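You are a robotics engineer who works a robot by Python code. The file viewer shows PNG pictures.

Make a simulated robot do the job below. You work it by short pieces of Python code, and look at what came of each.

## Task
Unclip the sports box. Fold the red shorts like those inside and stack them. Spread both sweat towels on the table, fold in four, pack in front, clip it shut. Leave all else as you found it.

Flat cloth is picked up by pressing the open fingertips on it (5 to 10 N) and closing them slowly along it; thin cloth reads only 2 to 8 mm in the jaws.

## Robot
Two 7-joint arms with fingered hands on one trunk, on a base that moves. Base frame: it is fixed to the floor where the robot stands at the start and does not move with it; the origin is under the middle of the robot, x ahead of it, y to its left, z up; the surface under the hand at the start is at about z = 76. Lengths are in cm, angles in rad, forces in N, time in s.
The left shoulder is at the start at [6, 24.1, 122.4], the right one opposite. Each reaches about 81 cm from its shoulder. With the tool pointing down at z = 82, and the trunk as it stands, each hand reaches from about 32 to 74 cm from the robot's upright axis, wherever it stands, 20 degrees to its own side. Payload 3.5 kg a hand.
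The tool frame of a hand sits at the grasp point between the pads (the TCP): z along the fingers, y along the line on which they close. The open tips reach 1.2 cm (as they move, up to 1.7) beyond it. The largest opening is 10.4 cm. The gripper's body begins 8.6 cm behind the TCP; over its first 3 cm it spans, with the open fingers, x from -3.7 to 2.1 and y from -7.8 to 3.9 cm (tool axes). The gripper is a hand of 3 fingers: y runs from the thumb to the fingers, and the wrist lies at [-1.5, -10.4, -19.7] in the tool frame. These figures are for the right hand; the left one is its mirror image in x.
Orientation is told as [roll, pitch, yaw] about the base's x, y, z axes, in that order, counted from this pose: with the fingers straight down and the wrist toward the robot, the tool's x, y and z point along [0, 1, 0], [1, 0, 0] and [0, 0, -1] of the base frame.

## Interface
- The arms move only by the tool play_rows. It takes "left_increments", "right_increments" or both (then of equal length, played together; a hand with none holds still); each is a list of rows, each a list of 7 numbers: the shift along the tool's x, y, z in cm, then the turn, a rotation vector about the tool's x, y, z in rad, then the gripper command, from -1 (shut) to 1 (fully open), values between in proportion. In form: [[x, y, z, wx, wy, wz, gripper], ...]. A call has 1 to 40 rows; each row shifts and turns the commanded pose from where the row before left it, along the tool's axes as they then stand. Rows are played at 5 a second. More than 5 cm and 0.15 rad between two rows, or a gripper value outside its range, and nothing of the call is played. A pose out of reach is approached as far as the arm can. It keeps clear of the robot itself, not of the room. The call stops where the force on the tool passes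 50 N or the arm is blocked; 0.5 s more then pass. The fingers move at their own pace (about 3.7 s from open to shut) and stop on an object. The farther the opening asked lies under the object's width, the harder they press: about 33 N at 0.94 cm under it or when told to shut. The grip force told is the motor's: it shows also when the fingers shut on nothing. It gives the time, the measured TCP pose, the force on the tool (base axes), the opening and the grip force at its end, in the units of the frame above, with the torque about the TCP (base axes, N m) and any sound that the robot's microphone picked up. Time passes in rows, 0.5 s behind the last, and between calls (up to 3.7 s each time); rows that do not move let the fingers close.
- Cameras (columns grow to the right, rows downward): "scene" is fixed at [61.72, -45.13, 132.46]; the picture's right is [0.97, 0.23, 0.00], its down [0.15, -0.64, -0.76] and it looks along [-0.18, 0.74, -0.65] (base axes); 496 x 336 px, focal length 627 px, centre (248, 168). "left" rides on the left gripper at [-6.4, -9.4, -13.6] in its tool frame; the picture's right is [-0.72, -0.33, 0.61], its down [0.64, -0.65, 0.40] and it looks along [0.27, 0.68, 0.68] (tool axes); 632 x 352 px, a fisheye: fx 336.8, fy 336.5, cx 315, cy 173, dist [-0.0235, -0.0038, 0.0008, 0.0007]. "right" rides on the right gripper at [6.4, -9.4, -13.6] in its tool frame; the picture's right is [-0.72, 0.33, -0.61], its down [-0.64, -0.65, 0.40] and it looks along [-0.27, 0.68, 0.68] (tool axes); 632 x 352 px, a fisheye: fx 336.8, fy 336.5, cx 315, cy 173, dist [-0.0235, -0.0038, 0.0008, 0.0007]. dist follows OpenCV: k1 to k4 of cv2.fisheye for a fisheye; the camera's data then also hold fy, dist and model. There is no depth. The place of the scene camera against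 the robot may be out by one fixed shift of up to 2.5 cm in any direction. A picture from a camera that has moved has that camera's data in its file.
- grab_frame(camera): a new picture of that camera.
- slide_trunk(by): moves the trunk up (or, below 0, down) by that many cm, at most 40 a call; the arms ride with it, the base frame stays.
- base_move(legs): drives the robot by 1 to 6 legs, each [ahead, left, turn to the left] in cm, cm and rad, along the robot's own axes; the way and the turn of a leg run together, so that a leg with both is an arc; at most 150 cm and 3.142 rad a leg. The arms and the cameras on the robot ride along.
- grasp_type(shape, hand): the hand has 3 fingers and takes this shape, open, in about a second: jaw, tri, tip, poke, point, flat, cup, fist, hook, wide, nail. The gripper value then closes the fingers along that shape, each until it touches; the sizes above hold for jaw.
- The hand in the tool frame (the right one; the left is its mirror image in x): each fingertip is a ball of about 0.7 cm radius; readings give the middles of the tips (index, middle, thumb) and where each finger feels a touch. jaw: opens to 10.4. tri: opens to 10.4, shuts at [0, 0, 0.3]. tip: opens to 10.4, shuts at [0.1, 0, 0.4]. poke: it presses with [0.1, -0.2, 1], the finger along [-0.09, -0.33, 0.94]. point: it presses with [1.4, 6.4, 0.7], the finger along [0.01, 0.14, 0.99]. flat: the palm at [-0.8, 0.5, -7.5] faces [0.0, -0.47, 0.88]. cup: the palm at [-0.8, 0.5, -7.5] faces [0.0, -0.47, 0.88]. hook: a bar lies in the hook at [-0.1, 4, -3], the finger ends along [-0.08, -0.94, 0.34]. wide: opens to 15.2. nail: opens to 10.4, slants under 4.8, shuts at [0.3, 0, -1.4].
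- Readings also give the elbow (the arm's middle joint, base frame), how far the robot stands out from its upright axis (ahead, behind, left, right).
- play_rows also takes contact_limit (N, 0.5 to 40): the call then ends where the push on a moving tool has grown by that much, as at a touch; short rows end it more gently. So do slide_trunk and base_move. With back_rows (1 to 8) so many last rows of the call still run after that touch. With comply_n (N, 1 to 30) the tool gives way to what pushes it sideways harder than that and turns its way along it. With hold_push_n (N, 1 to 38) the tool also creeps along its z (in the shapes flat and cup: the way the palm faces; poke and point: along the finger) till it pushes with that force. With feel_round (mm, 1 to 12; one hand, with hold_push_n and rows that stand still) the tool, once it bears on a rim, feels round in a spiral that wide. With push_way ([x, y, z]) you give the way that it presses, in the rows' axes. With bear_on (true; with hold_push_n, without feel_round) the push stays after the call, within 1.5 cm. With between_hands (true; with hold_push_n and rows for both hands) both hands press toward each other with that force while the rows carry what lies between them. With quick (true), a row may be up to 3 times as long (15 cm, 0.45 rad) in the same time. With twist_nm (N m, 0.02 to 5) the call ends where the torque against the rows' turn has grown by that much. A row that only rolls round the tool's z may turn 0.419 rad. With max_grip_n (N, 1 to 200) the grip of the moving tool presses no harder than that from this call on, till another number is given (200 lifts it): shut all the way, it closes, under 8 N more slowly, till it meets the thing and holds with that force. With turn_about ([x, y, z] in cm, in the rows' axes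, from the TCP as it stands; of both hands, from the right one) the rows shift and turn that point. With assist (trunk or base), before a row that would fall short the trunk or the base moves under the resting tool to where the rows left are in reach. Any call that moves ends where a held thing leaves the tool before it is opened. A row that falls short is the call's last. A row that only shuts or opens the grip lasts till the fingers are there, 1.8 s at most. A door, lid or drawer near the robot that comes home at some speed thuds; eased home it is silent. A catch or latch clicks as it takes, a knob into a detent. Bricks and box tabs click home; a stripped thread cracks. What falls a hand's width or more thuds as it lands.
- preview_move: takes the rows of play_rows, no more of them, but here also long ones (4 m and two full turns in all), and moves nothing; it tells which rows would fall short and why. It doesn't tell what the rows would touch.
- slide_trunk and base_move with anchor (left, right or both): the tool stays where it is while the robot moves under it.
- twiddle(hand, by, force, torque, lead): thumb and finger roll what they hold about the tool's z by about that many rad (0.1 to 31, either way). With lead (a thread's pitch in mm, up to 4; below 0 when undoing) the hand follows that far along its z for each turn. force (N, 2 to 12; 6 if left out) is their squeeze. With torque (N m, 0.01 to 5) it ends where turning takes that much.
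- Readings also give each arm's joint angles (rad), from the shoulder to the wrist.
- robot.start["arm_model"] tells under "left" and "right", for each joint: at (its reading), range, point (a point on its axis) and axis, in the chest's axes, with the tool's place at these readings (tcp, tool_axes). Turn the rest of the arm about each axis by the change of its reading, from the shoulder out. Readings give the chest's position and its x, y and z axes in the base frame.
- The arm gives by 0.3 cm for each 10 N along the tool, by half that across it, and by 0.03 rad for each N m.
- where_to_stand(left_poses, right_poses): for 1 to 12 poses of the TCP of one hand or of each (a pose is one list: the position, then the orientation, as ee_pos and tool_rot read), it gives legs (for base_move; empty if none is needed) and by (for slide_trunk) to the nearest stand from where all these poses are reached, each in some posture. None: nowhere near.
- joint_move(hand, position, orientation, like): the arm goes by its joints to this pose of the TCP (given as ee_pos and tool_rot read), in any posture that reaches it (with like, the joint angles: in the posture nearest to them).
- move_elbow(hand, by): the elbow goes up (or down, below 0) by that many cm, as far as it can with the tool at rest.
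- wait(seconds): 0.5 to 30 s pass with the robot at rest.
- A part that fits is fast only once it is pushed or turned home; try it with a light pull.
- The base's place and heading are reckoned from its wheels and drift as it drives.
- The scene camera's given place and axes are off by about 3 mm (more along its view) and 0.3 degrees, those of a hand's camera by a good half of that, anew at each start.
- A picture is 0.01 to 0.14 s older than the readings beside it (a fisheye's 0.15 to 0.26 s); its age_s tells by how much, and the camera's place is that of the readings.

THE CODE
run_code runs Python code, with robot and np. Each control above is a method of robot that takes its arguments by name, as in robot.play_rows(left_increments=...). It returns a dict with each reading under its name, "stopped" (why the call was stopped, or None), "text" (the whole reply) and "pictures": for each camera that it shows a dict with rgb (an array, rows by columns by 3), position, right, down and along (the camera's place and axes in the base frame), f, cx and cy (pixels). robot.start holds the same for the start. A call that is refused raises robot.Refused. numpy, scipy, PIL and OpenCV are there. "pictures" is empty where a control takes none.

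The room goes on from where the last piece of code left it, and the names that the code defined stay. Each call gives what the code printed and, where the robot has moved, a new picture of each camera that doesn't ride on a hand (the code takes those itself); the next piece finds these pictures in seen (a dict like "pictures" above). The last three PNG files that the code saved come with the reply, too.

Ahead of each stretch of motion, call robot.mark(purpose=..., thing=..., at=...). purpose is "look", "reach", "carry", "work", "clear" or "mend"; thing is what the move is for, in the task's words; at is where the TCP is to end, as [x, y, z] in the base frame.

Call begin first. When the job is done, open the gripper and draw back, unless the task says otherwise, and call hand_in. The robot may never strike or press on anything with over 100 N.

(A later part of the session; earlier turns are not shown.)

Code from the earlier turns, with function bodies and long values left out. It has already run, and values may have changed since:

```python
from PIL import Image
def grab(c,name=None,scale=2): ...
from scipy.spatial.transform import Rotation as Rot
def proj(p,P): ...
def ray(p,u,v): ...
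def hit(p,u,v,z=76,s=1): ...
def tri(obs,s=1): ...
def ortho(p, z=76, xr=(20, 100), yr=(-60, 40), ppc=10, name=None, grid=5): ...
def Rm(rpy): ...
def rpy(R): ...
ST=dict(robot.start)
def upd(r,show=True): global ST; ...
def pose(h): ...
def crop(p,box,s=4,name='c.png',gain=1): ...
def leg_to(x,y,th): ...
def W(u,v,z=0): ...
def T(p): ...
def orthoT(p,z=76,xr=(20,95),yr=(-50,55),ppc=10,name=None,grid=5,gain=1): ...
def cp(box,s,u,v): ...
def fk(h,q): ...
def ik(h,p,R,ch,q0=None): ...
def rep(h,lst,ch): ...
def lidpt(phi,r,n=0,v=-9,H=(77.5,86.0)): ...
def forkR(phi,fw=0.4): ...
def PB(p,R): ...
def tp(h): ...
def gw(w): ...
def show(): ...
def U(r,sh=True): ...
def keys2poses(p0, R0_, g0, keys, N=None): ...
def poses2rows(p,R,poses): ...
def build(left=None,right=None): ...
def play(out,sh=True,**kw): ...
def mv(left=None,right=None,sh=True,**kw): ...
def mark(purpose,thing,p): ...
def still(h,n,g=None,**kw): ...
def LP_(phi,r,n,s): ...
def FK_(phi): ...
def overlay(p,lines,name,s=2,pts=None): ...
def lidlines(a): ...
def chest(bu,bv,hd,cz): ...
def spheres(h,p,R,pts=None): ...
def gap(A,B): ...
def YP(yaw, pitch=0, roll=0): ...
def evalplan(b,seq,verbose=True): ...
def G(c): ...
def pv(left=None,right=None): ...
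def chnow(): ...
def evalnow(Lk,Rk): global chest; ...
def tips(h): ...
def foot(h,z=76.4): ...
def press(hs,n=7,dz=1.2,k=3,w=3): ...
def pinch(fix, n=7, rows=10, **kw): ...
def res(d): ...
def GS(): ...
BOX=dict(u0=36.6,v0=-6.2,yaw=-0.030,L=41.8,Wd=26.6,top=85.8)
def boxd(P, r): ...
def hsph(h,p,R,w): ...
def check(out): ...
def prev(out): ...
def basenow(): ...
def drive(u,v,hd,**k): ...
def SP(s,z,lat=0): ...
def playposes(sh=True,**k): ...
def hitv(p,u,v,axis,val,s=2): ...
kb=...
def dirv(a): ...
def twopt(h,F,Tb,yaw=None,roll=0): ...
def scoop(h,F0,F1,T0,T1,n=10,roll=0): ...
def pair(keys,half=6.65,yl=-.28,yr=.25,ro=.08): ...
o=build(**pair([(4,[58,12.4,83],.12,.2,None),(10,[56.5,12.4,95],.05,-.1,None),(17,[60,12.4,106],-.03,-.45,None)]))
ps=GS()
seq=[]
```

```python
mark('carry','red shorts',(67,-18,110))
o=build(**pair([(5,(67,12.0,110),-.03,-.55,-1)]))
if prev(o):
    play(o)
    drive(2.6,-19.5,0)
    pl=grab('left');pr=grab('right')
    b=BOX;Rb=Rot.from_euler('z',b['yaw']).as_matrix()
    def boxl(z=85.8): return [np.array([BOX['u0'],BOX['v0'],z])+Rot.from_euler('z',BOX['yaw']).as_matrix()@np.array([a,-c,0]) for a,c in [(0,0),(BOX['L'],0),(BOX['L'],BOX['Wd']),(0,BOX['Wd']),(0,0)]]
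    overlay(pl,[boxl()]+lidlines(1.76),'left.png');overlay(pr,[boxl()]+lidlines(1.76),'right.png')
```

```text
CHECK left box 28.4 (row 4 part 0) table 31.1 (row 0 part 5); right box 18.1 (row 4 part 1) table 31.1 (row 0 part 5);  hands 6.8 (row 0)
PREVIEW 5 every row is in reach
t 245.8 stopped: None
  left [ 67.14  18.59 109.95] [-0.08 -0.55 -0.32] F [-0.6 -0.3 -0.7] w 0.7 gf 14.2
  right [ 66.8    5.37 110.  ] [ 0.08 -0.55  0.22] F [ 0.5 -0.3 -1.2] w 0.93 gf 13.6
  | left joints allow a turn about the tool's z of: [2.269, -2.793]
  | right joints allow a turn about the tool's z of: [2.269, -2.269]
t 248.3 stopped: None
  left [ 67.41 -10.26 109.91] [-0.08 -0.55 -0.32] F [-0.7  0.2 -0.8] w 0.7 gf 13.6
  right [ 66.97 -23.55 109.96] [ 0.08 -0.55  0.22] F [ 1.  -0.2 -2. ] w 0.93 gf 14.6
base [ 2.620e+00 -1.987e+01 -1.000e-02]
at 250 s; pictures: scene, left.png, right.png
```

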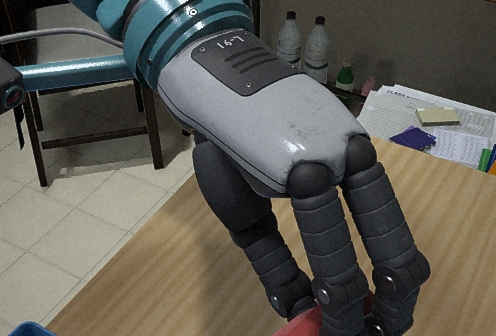

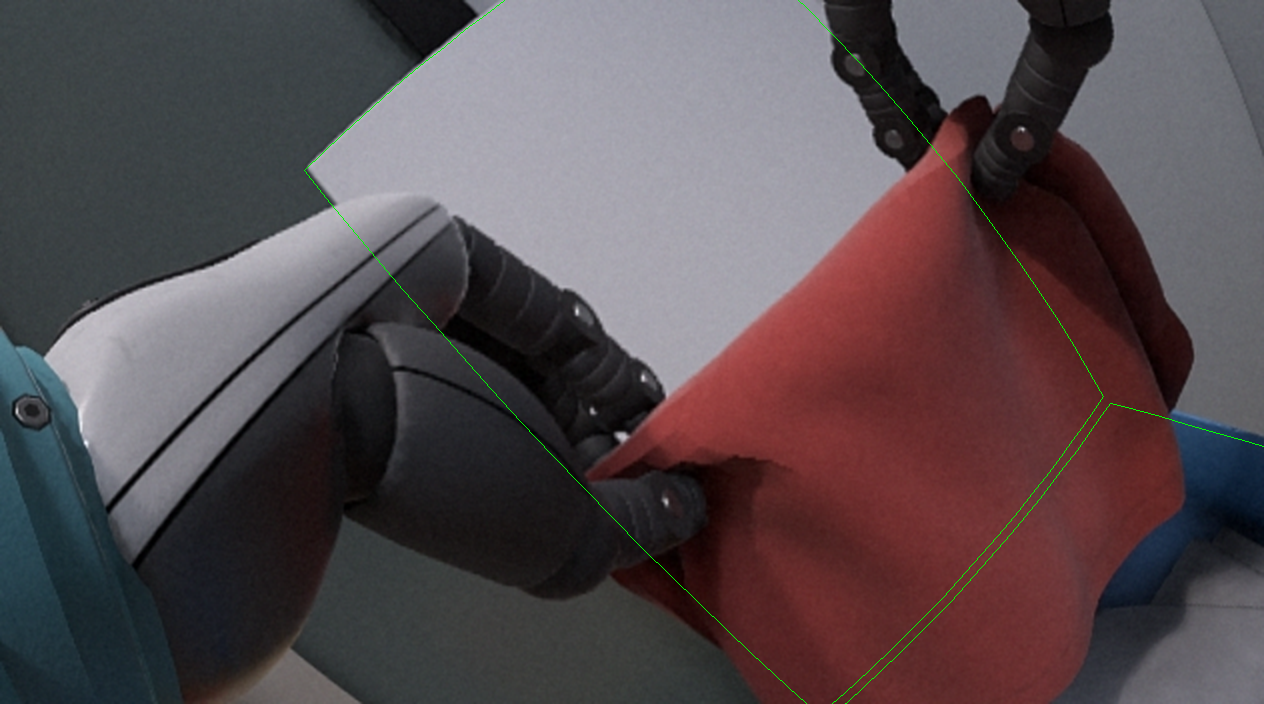

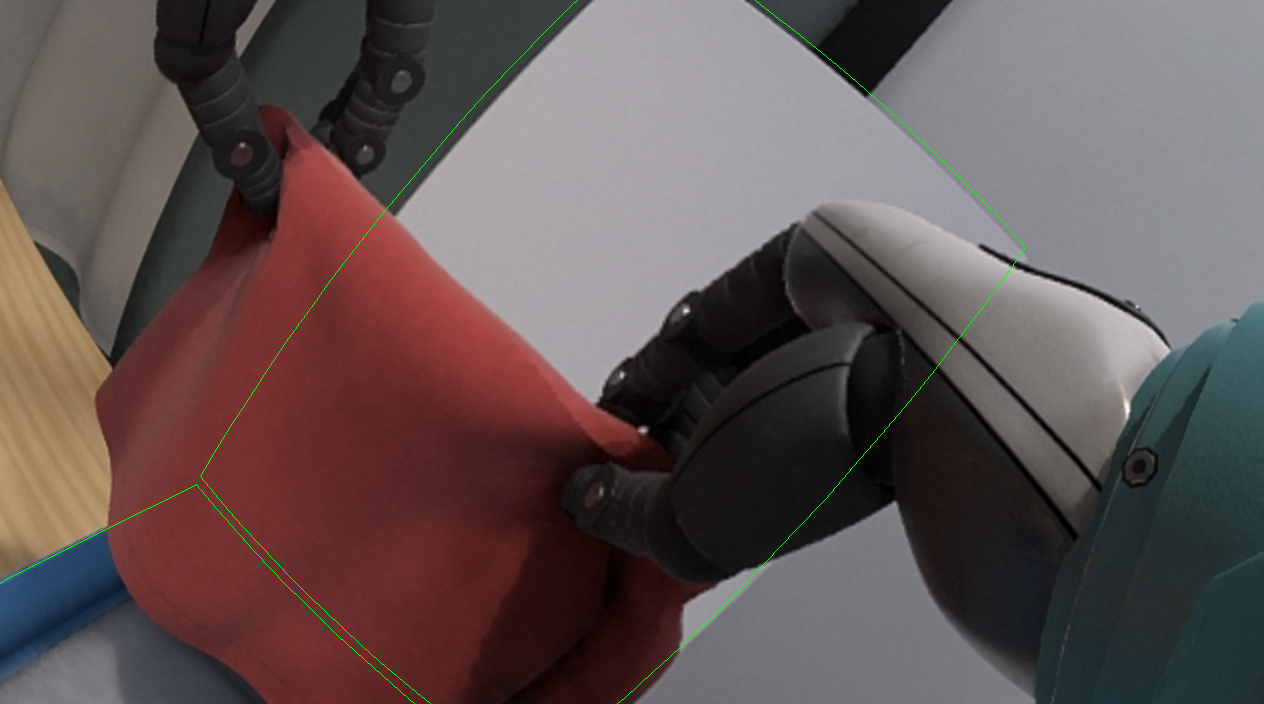

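```python
for uu in (66,68,70):
    print(uu,'left edge',hitv(pr,98,400,0,uu),hitv(pr,110,530,0,uu),hitv(pr,140,615,0,uu),'| right edge',hitv(pl,1192,360,0,uu),hitv(pl,1182,500,0,uu),hitv(pl,1120,175,0,uu),hitv(pl,1090,650,0,uu))
print(T(tri([(pl,1192,360),(pr,683,640)],2)[0]),tri([(pl,1192,360),(pr,683,640)],2)[1])
print(T(pl['position']),T(pr['position']))
```

```text
66 left edge [66.  -8.1 98.3] [ 66.  -10.8  93.2] [ 66.  -13.7  90.4] | right edge [ 66.  -29.7  95.8] [ 66.  -26.3  90.2] [ 66.  -29.5 105.5] [ 66.  -18.2  89.4]
68 left edge [68.  -6.4 95.8] [68.  -9.4 90.1] [ 68.  -12.6  86.9] | right edge [ 68.  -32.3  93. ] [ 68.  -28.4  86.6] [ 68.  -32.  103.9] [ 68.  -19.2  85.7]
70 left edge [70.  -4.6 93.3] [70.  -7.9 86.9] [ 70.  -11.5  83.4] | right edge [ 70.  -34.9  90.2] [ 70.  -30.5  83. ] [ 70.  -34.5 102.4] [ 70.  -20.2  81.9]
[ 59.04588243 -22.73624348 109.17      ] [3.82, 3.82]
[ 51.13857617 -10.56427126 116.93      ] [ 50.86007071 -21.70872884 117.        ]
at 250 s; pictures: none, as the robot has not moved
```

```python
mark('carry','red shorts',(58,-17.8,81.5))
o=build(**pair([(4,(74.5,-18.2,106),-.03,-.62,-1),(8,(75.2,-18.2,100.5),-.03,-.68,-1),(11,(72.8,-18.1,97.2),-.03,-.72,-1)]))
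if prev(o):
    play(o)
    pl=grab('left');pr=grab('right')
```

```text
CHECK left box 3.7 (row 7 part 1) table 20.8 (row 10 part 5); right box 3.8 (row 7 part 1) table 20.8 (row 10 part 5);  hands 7.4 (row 0)
PREVIEW 11 every row is in reach
t 252.8 stopped: None
  left [ 72.93 -11.51  97.21] [-0.08 -0.72 -0.31] F [-0.4 -1.4  1.1] w 0.7 gf 14.0
  right [ 72.56 -24.83  97.17] [ 0.08 -0.72  0.22] F [ 1.6 -0.2 -1.7] w 0.93 gf 14.2
  | left joints allow a turn about the tool's z of: [2.094, -2.793]
  | right joints allow a turn about the tool's z of: [2.443, -2.094]
at 254 s; pictures: scene, left.png, right.png
```

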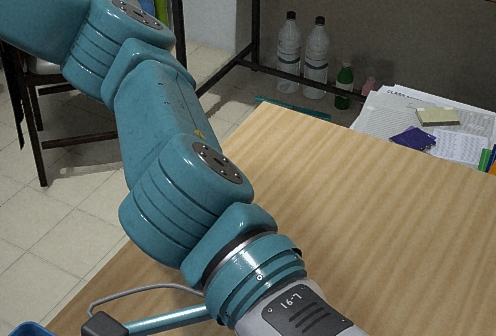

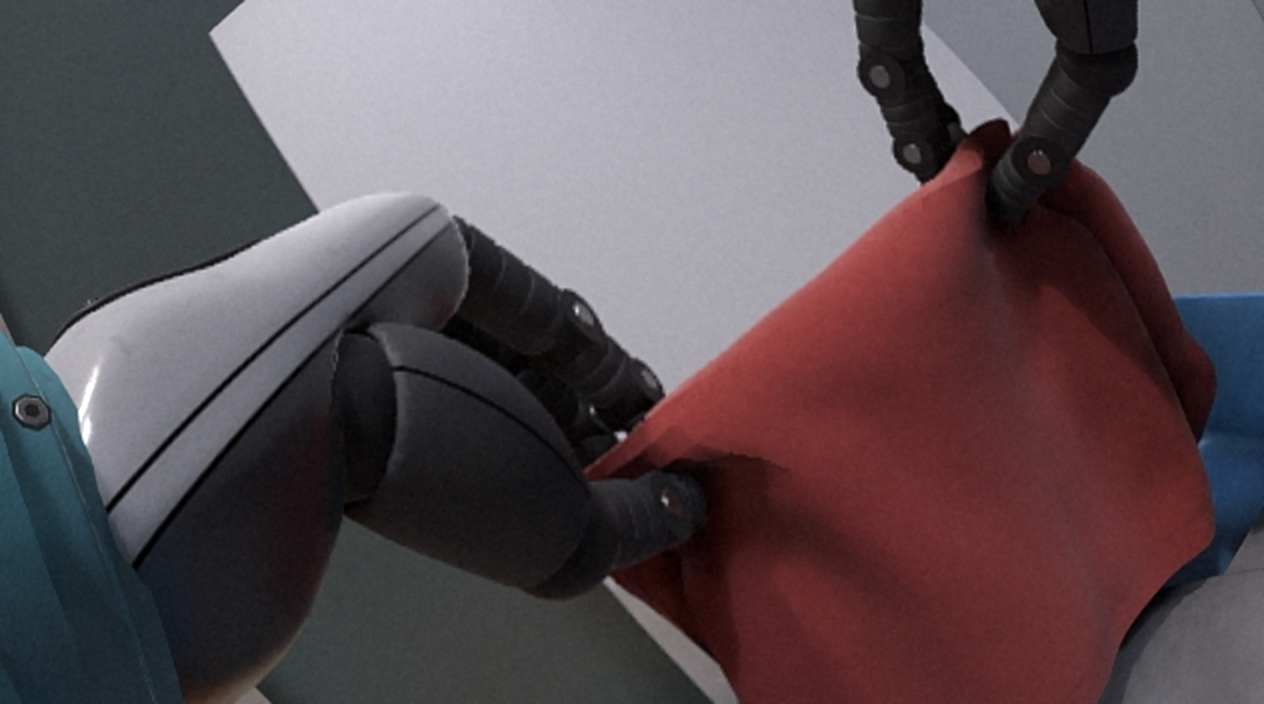

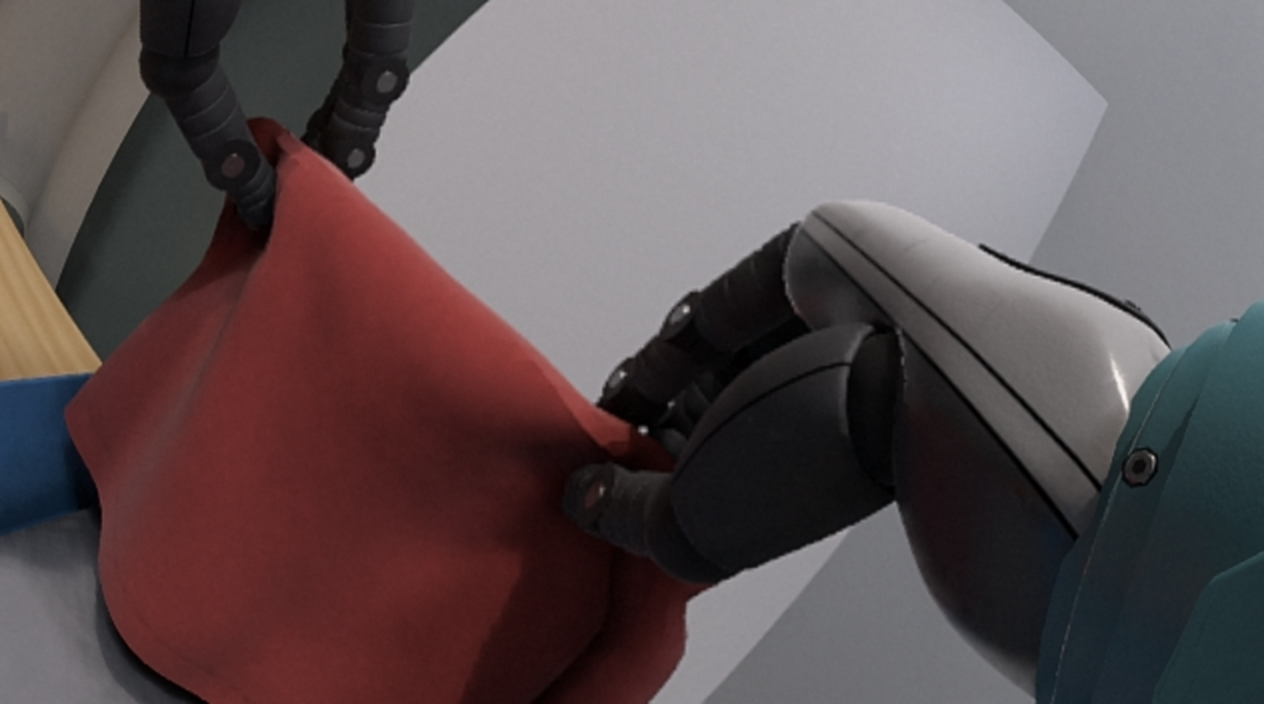

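```python
for q in [(100,580),(115,635),(160,680),(205,700)]: print('R',T(hit(pr,*q,79.6,2)).round(1))
for q in [(1210,535),(1170,580),(1125,640),(1105,695)]: print('L',T(hit(pl,*q,79.6,2)).round(1))
for uu in (71,73,75): print(hitv(pr,65,412,0,uu),hitv(pl,1215,385,0,uu))
overlay(pl,[boxl(),boxl(79.4)],'left.png');overlay(pr,[boxl(),boxl(79.4)],'right.png')
```

```text
R [ 73.1 -12.8  79.6]
R [ 71.7 -15.1  79.6]
R [ 71.9 -17.5  79.6]
R [ 72.9 -19.2  79.6]
L [ 71.3 -26.4  79.6]
L [ 71.8 -23.8  79.6]
L [ 71.8 -20.7  79.6]
L [ 70.8 -18.4  79.6]
[71.  -9.8 86.4] [ 71.  -29.3  85.1]
[73.  -8.  84.5] [ 73.  -31.6  82.9]
[75.  -6.3 82.5] [ 75.  -33.9  80.8]
at 254 s; pictures: left.png, right.png
```

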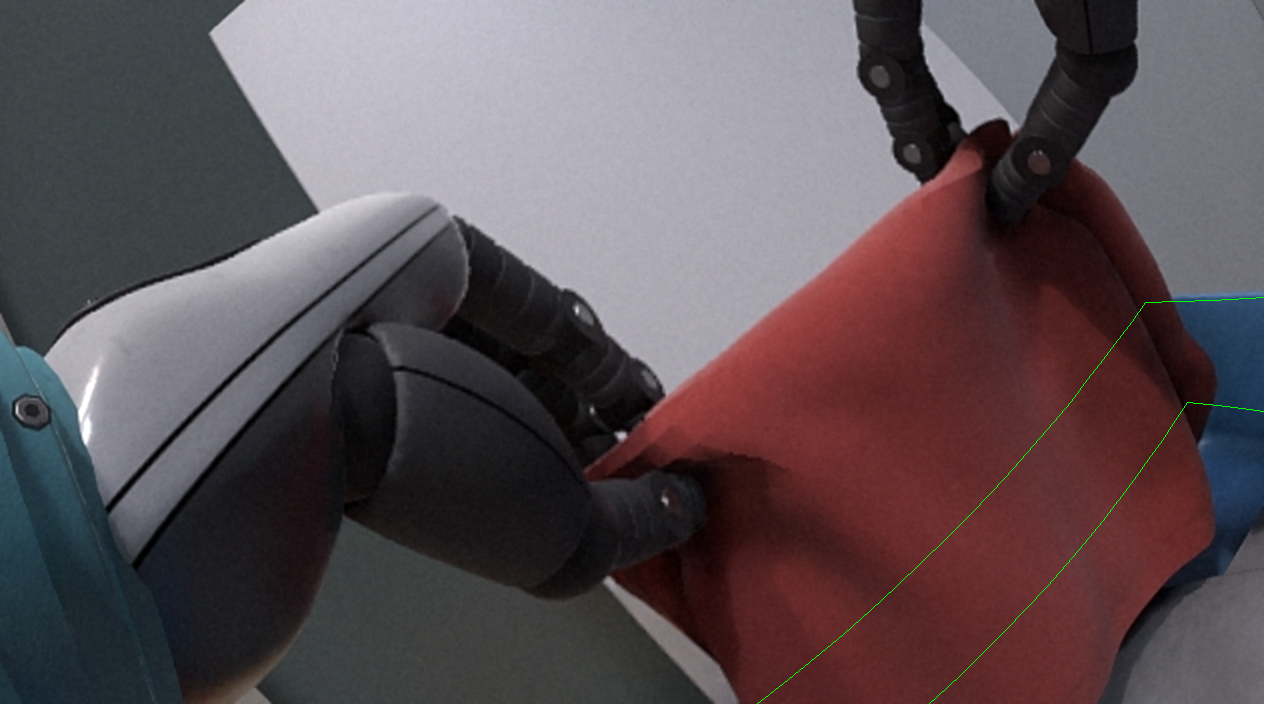

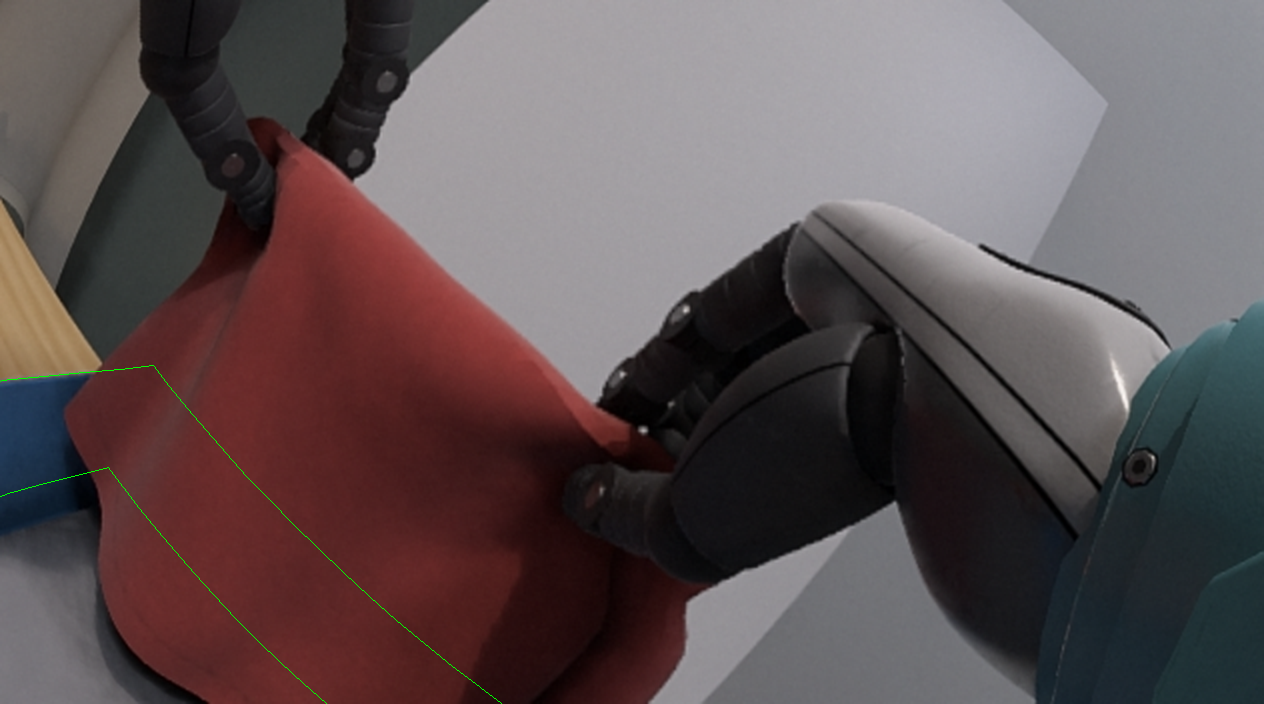

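```python
o=build(**pair([(3,(68.5,-18.0,93.6),-.03,-.72,-1),(6,(63.8,-17.9,89),-.03,-.66,-1),(9,(60,-17.8,84.5),-.03,-.55,-1),(12,(58.2,-17.7,81.7),-.03,-.48,-1)]))
if prev(o):
    play(o)
    pl=grab('left');pr=grab('right')
```

```text
CHECK left box -0.4 (row 11 part 10) table 6.1 (row 11 part 5); right box 2.7 (row 11 part 12) table 6.1 (row 11 part 5);  hands 7.0 (row 11)
PREVIEW 12 every row is in reach
t 258.3 stopped: None
  left [ 58.44 -11.06  81.77] [-0.08 -0.48 -0.31] F [-0.4 -0.8  2.9] w 0.7 gf 14.6
  right [ 57.97 -24.13  81.95] [ 0.08 -0.48  0.22] F [ 2.  -0.   2.8] w 0.93 gf 13.8
  | left joints allow a turn about the tool's z of: [5.585, -1.745]
  | right joints allow a turn about the tool's z of: [2.443, -5.76]
at 258 s; pictures: scene, left.png, right.png
```

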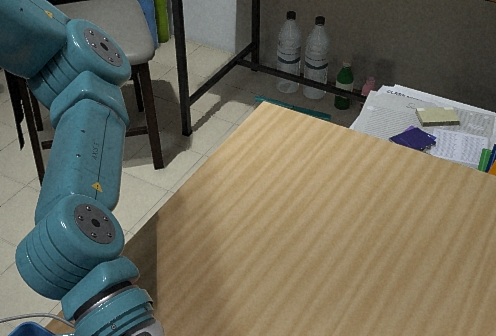

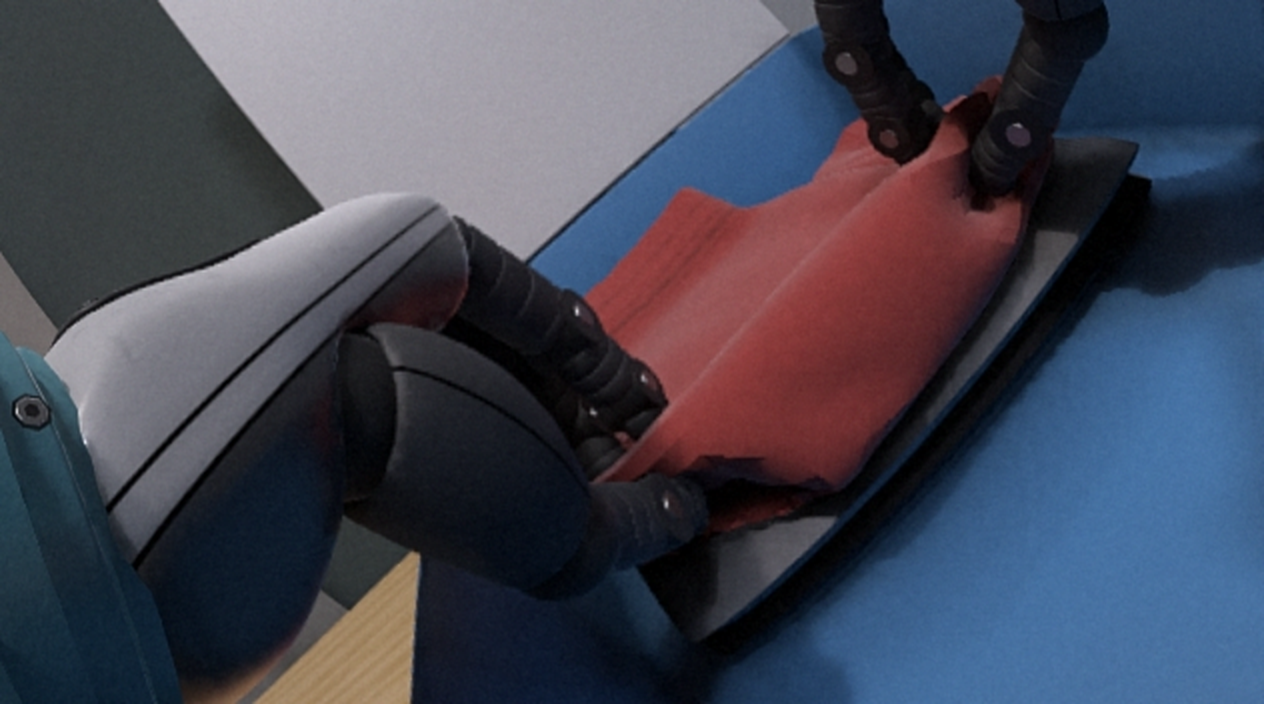

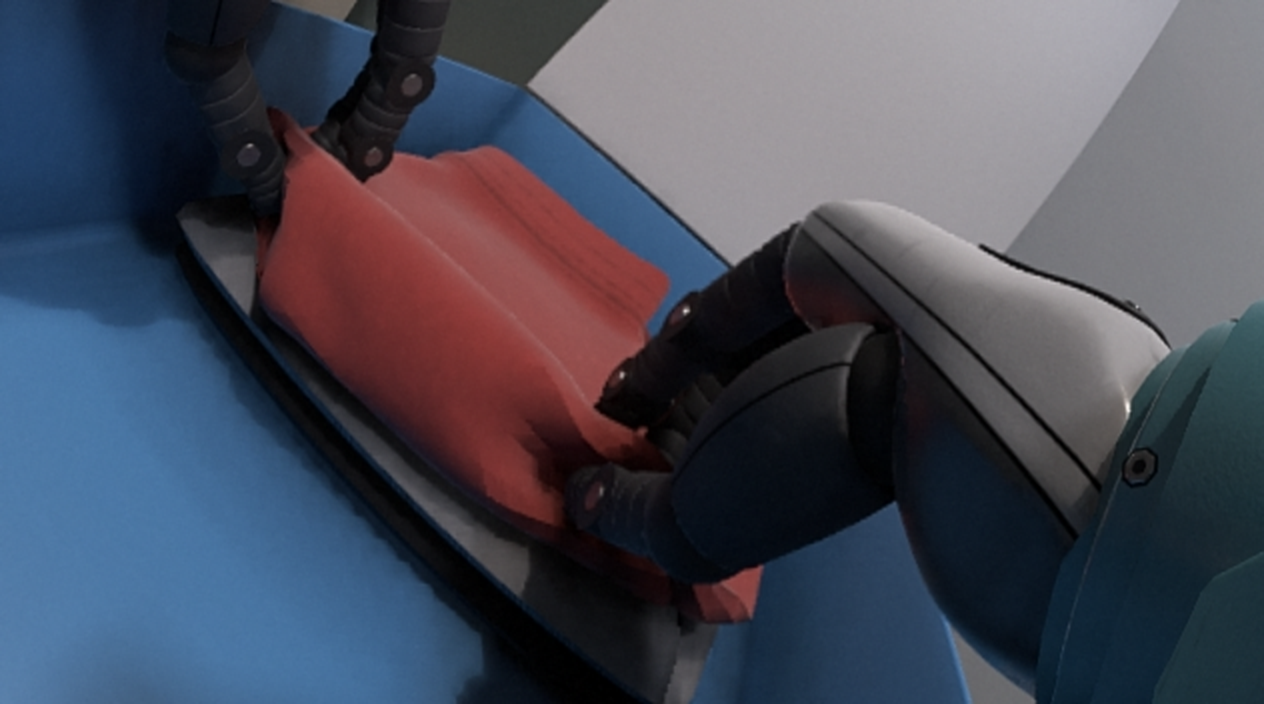

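```python
X,e=tri([(pl,685,187),(pr,667,280)],2);print('waist right corner',T(X).round(1),e)
for q in [(830,490),(940,360),(1020,245)]: print('foot L',T(hit(pl,*q,79.6,2)).round(1))
for q in [(262,305),(400,420),(540,525),(750,620)]: print('foot R',T(hit(pr,*q,79.6,2)).round(1))
print('grey',T(hit(pl,700,640,79.3,2)).round(1),T(hit(pl,1138,143,79.3,2)).round(1),T(hit(pr,180,212,79.3,2)).round(1))
for z in (80.5,82,83): print('waist left',T(hit(pr,495,148,z,2)).round(1))
X,e=tri([(pl,700,640),(pr,180,212)],2);print('grey corner',T(X).round(1),e)
print(tips('left').round(1),tips('right').round(1))
```

```text
waist right corner [ 73.7 -21.5  83.8] [0.06, 0.06]
foot L [ 55.5 -14.   79.6]
foot L [ 55.7 -18.4  79.6]
foot L [ 56.1 -23.1  79.6]
foot R [ 56.  -14.2  79.6]
foot R [ 56.9 -19.1  79.6]
foot R [ 57.8 -23.7  79.6]
foot R [ 61.4 -31.6  79.6]
grey [55.2 -9.2 79.3] [ 54.5 -28.8  79.3] [56.3 -9.6 79.3]
waist left [85.1 -6.6 80.5]
waist left [78.4 -9.  82. ]
waist left [ 73.9 -10.7  83. ]
grey corner [56.7 -9.  78.5] [0.36, 0.36]
[[ 59.3 -12.   82. ]
 [ 59.8 -10.4  81.7]
 [ 57.7 -10.9  81.2]] [[ 58.9 -23.3  82.1]
 [ 59.4 -25.   82.1]
 [ 57.2 -24.2  81.5]]
at 258 s; pictures: none, as the robot has not moved
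```

```python
mark('clear','red shorts',(56,-17.7,95))
o=build(**pair([(5,(58.0,-17.8,81.9),-.03,-.48,gw(3.6)),(8,(57.6,-17.9,85.5),-.03,-.42,gw(4)),(13,(56,-17.9,95),-.03,-.2,gw(4))]))
if prev(o):
    play(o,max_grip_n=200)
    pl=grab('left');pr=grab('right')
```

```text
CHECK left box -0.4 (row 0 part 10) table 5.8 (row 4 part 5); right box 2.8 (row 4 part 12) table 5.8 (row 4 part 5);  hands 5.4 (row 12)
PREVIEW 13 every row is in reach
t 262.5 stopped: None
  left [ 56.25 -11.23  94.91] [-0.08 -0.19 -0.31] F [-0.8 -1.   0. ] w 4.0 gf 0.1
  right [ 55.86 -24.63  94.89] [ 0.08 -0.19  0.22] F [ 0.1  0.7 -0.5] w 3.85 gf 0.0
  | left joints allow a turn about the tool's z of: [3.665, -0.873]
  | right joints allow a turn about the tool's z of: [1.92, -3.665]
at 263 s; pictures: scene, left.png, right.png
```

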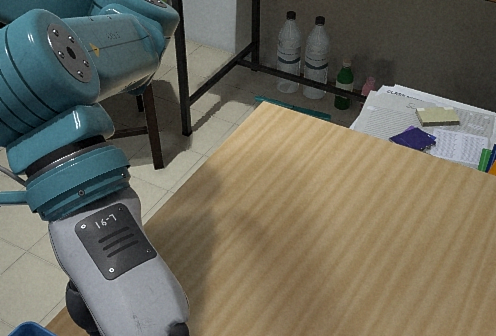

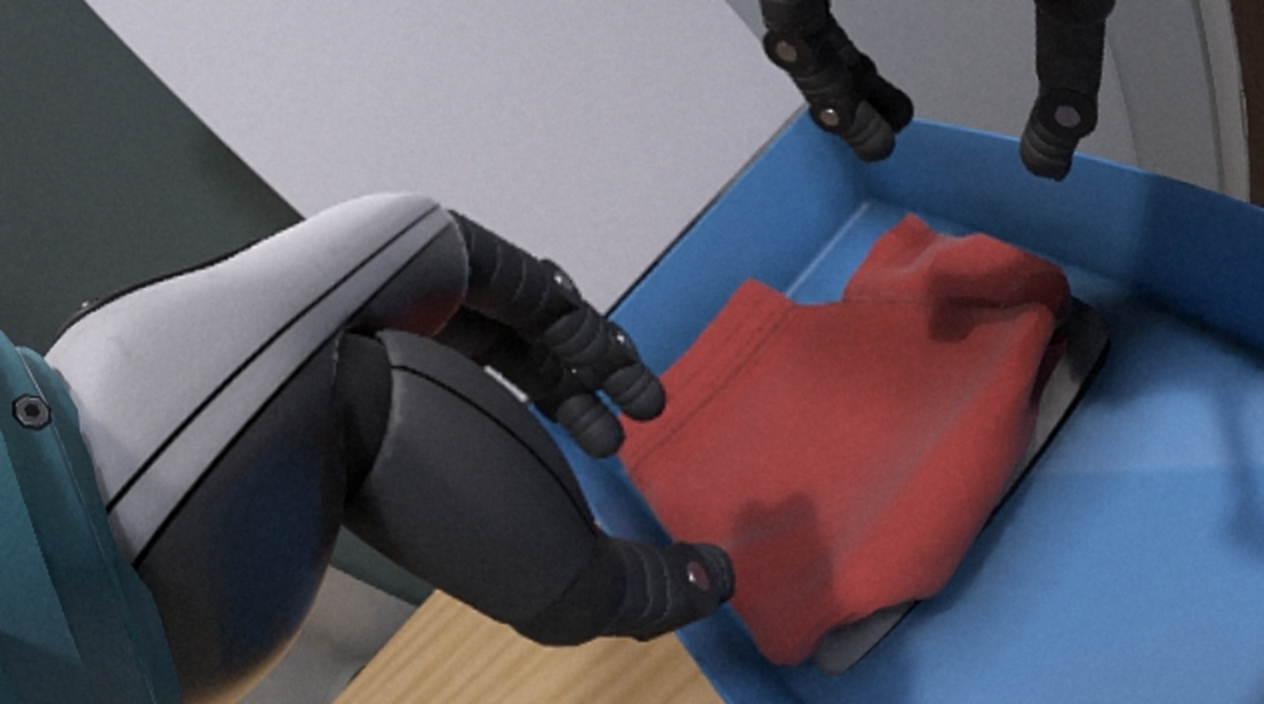

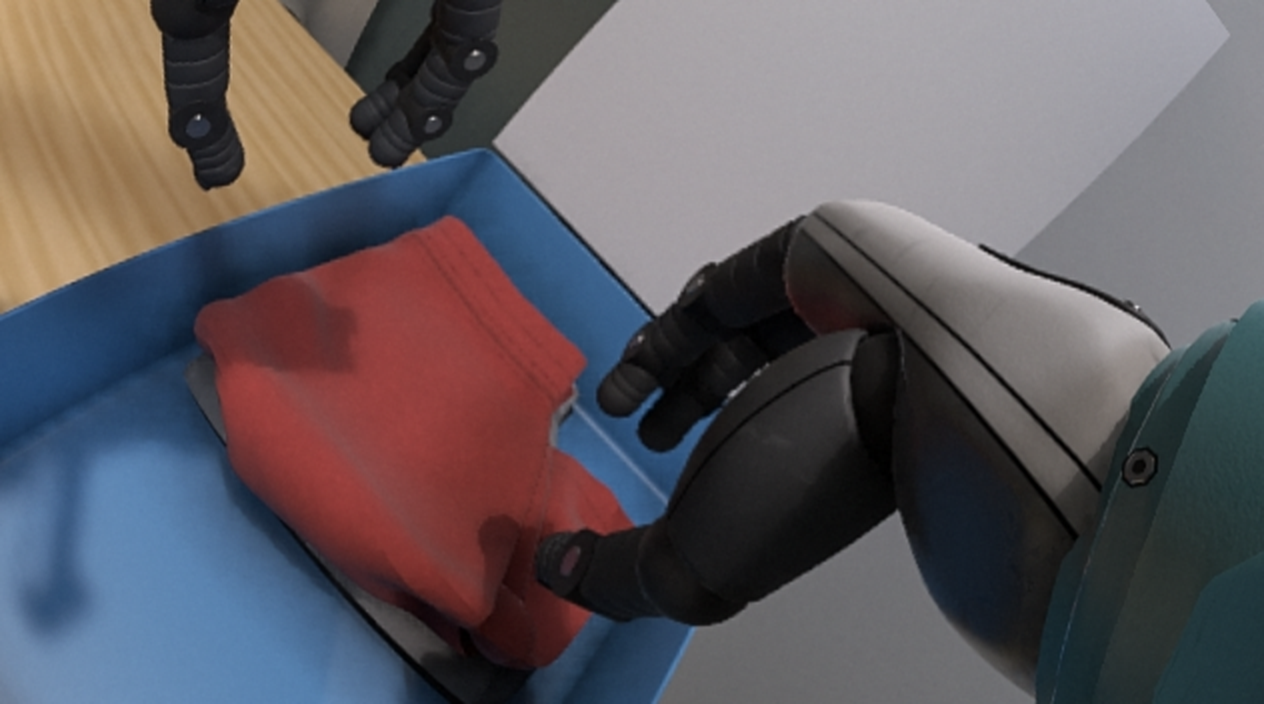

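```python
for nm,a,b in [('waist R',(750,280),(585,362)),('fold L',(790,665),(198,320)),('fold R top',(1045,305),(487,615)),('bulge',(935,595),(235,465))]:
    X,e=tri([(pl,*a),(pr,*b)],2);print(nm,T(X).round(1),e)
a=orthoT(pl,81.5,**kb,gain=1.3);b=orthoT(pr,81.5,**kb,gain=1.3)
Image.fromarray(np.hstack([a,b])).save('o.png')
crop(pl,(290,90,590,350),4,'c1.png',1.4);crop(pr,(70,90,370,350),4,'c2.png',1.4)
```

```text
waist R [ 73.9 -22.1  83.3] [0.02, 0.02]
fold L [57.2 -8.4 81.4] [0.42, 0.42]
fold R top [ 56.1 -26.2  84.8] [0.27, 0.27]
bulge [ 54.9 -14.5  79.7] [0.4, 0.4]
at 263 s; pictures: o.png, c1.png, c2.png
```

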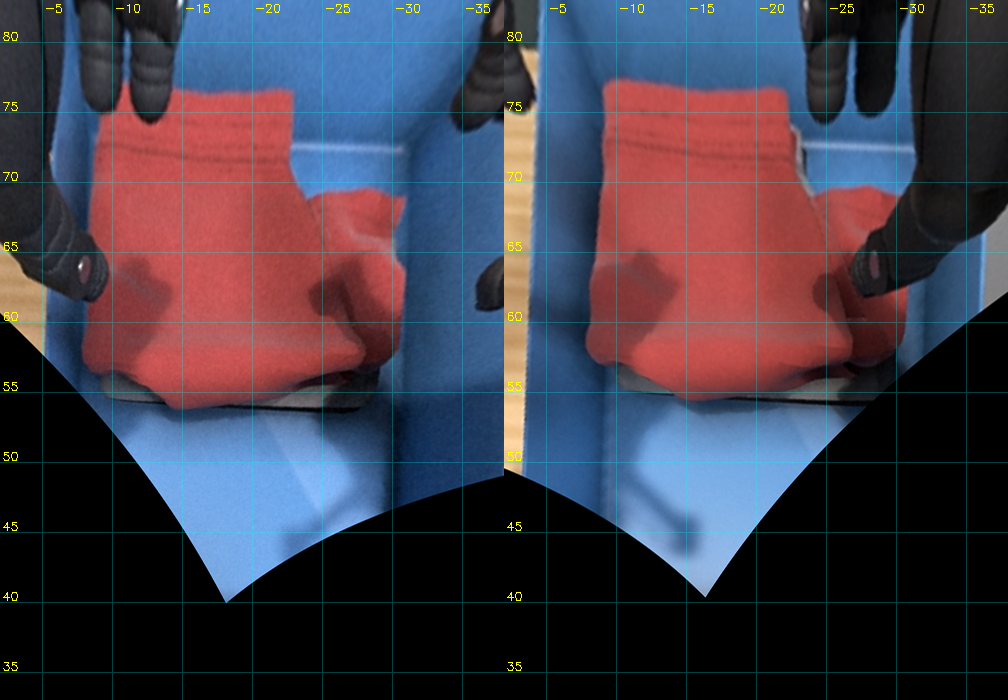

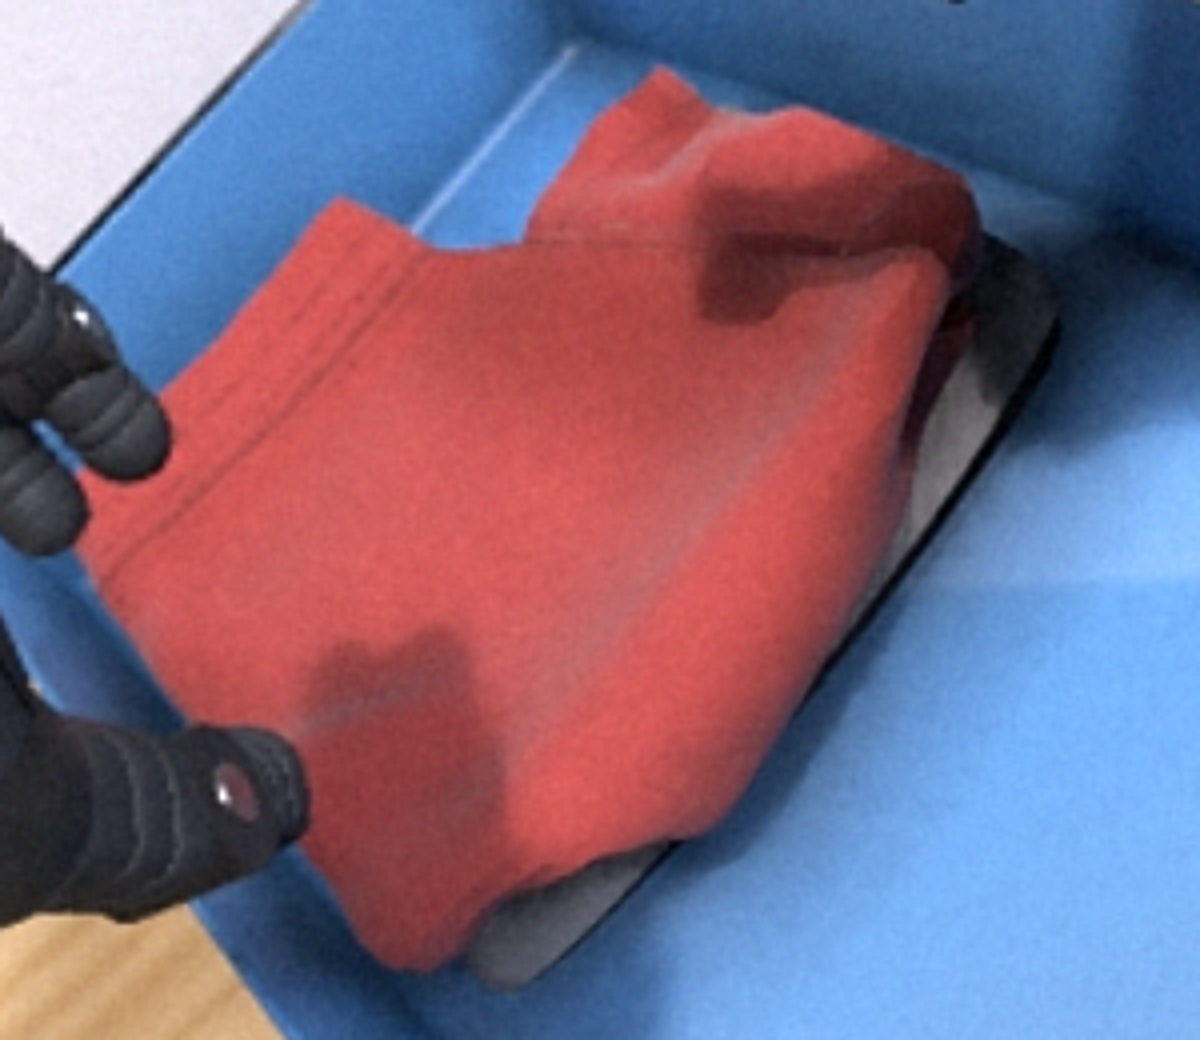

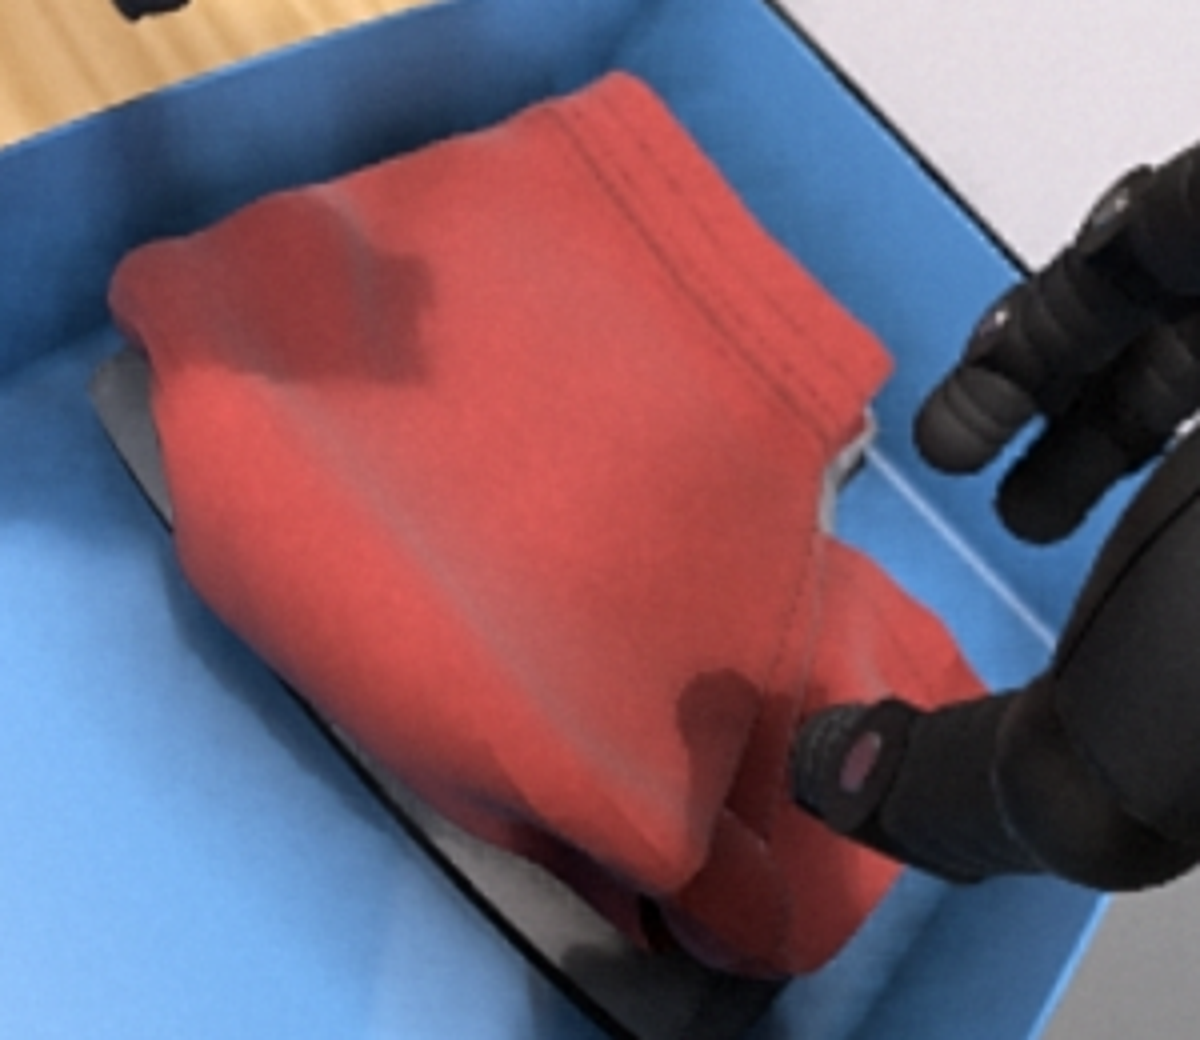

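```python
mark('work','red shorts',(56.3,-24.8,82))
o=build(right=[(4,(57.6,-24.9,87),[.05,-.1,.22],gw(1.4)),(8,(56.4,-24.8,81.9),[.05,-.05,.22],gw(1.4)),(9,None,None,None)],
        left=[(9,(52,-8,99),[-.08,-.15,-.31],gw(4))])
if prev(o):
    play(o)
    mark('clear','red shorts',(50,-24,98))
    mv(right=[(2,(56.2,-24.8,86.5),None,None),(7,(51,-24,98),[.05,-.15,.22],gw(4))])
    pl=grab('left');pr=grab('right')
```

```text
CHECK left box 8.5 (row 0 part 2) table 20.3 (row 0 part 5); right box 5.3 (row 7 part 10) table 7.5 (row 7 part 5);  hands 6.2 (row 0)
PREVIEW 9 every row is in reach
t 264.8 stopped: None
  left [52.   -7.96 99.  ] [-0.07 -0.16 -0.32] F [-0.2 -1.  -0.4] w 4.0 gf 0.1
  right [ 56.5  -24.72  81.87] [ 0.05 -0.05  0.22] F [ 0.6 -0.1  0.9] w 1.44 gf 0.1
  | left joints allow a turn about the tool's z of: [3.84, -1.92]
  | right joints allow a turn about the tool's z of: [2.269, -2.269]
t 267.0 stopped: None
  left [52.01 -7.95 98.96] [-0.07 -0.16 -0.32] F [-0.5 -0.9 -0.1] w 4.0 gf 0.1
  right [ 50.95 -24.01  98.01] [ 0.05 -0.15  0.22] F [ 0.6  0.2 -0.2] w 3.77 gf 0.0
  | right joints allow a turn about the tool's z of: [1.745, -4.014]
at 267 s; pictures: scene, left.png, right.png
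```

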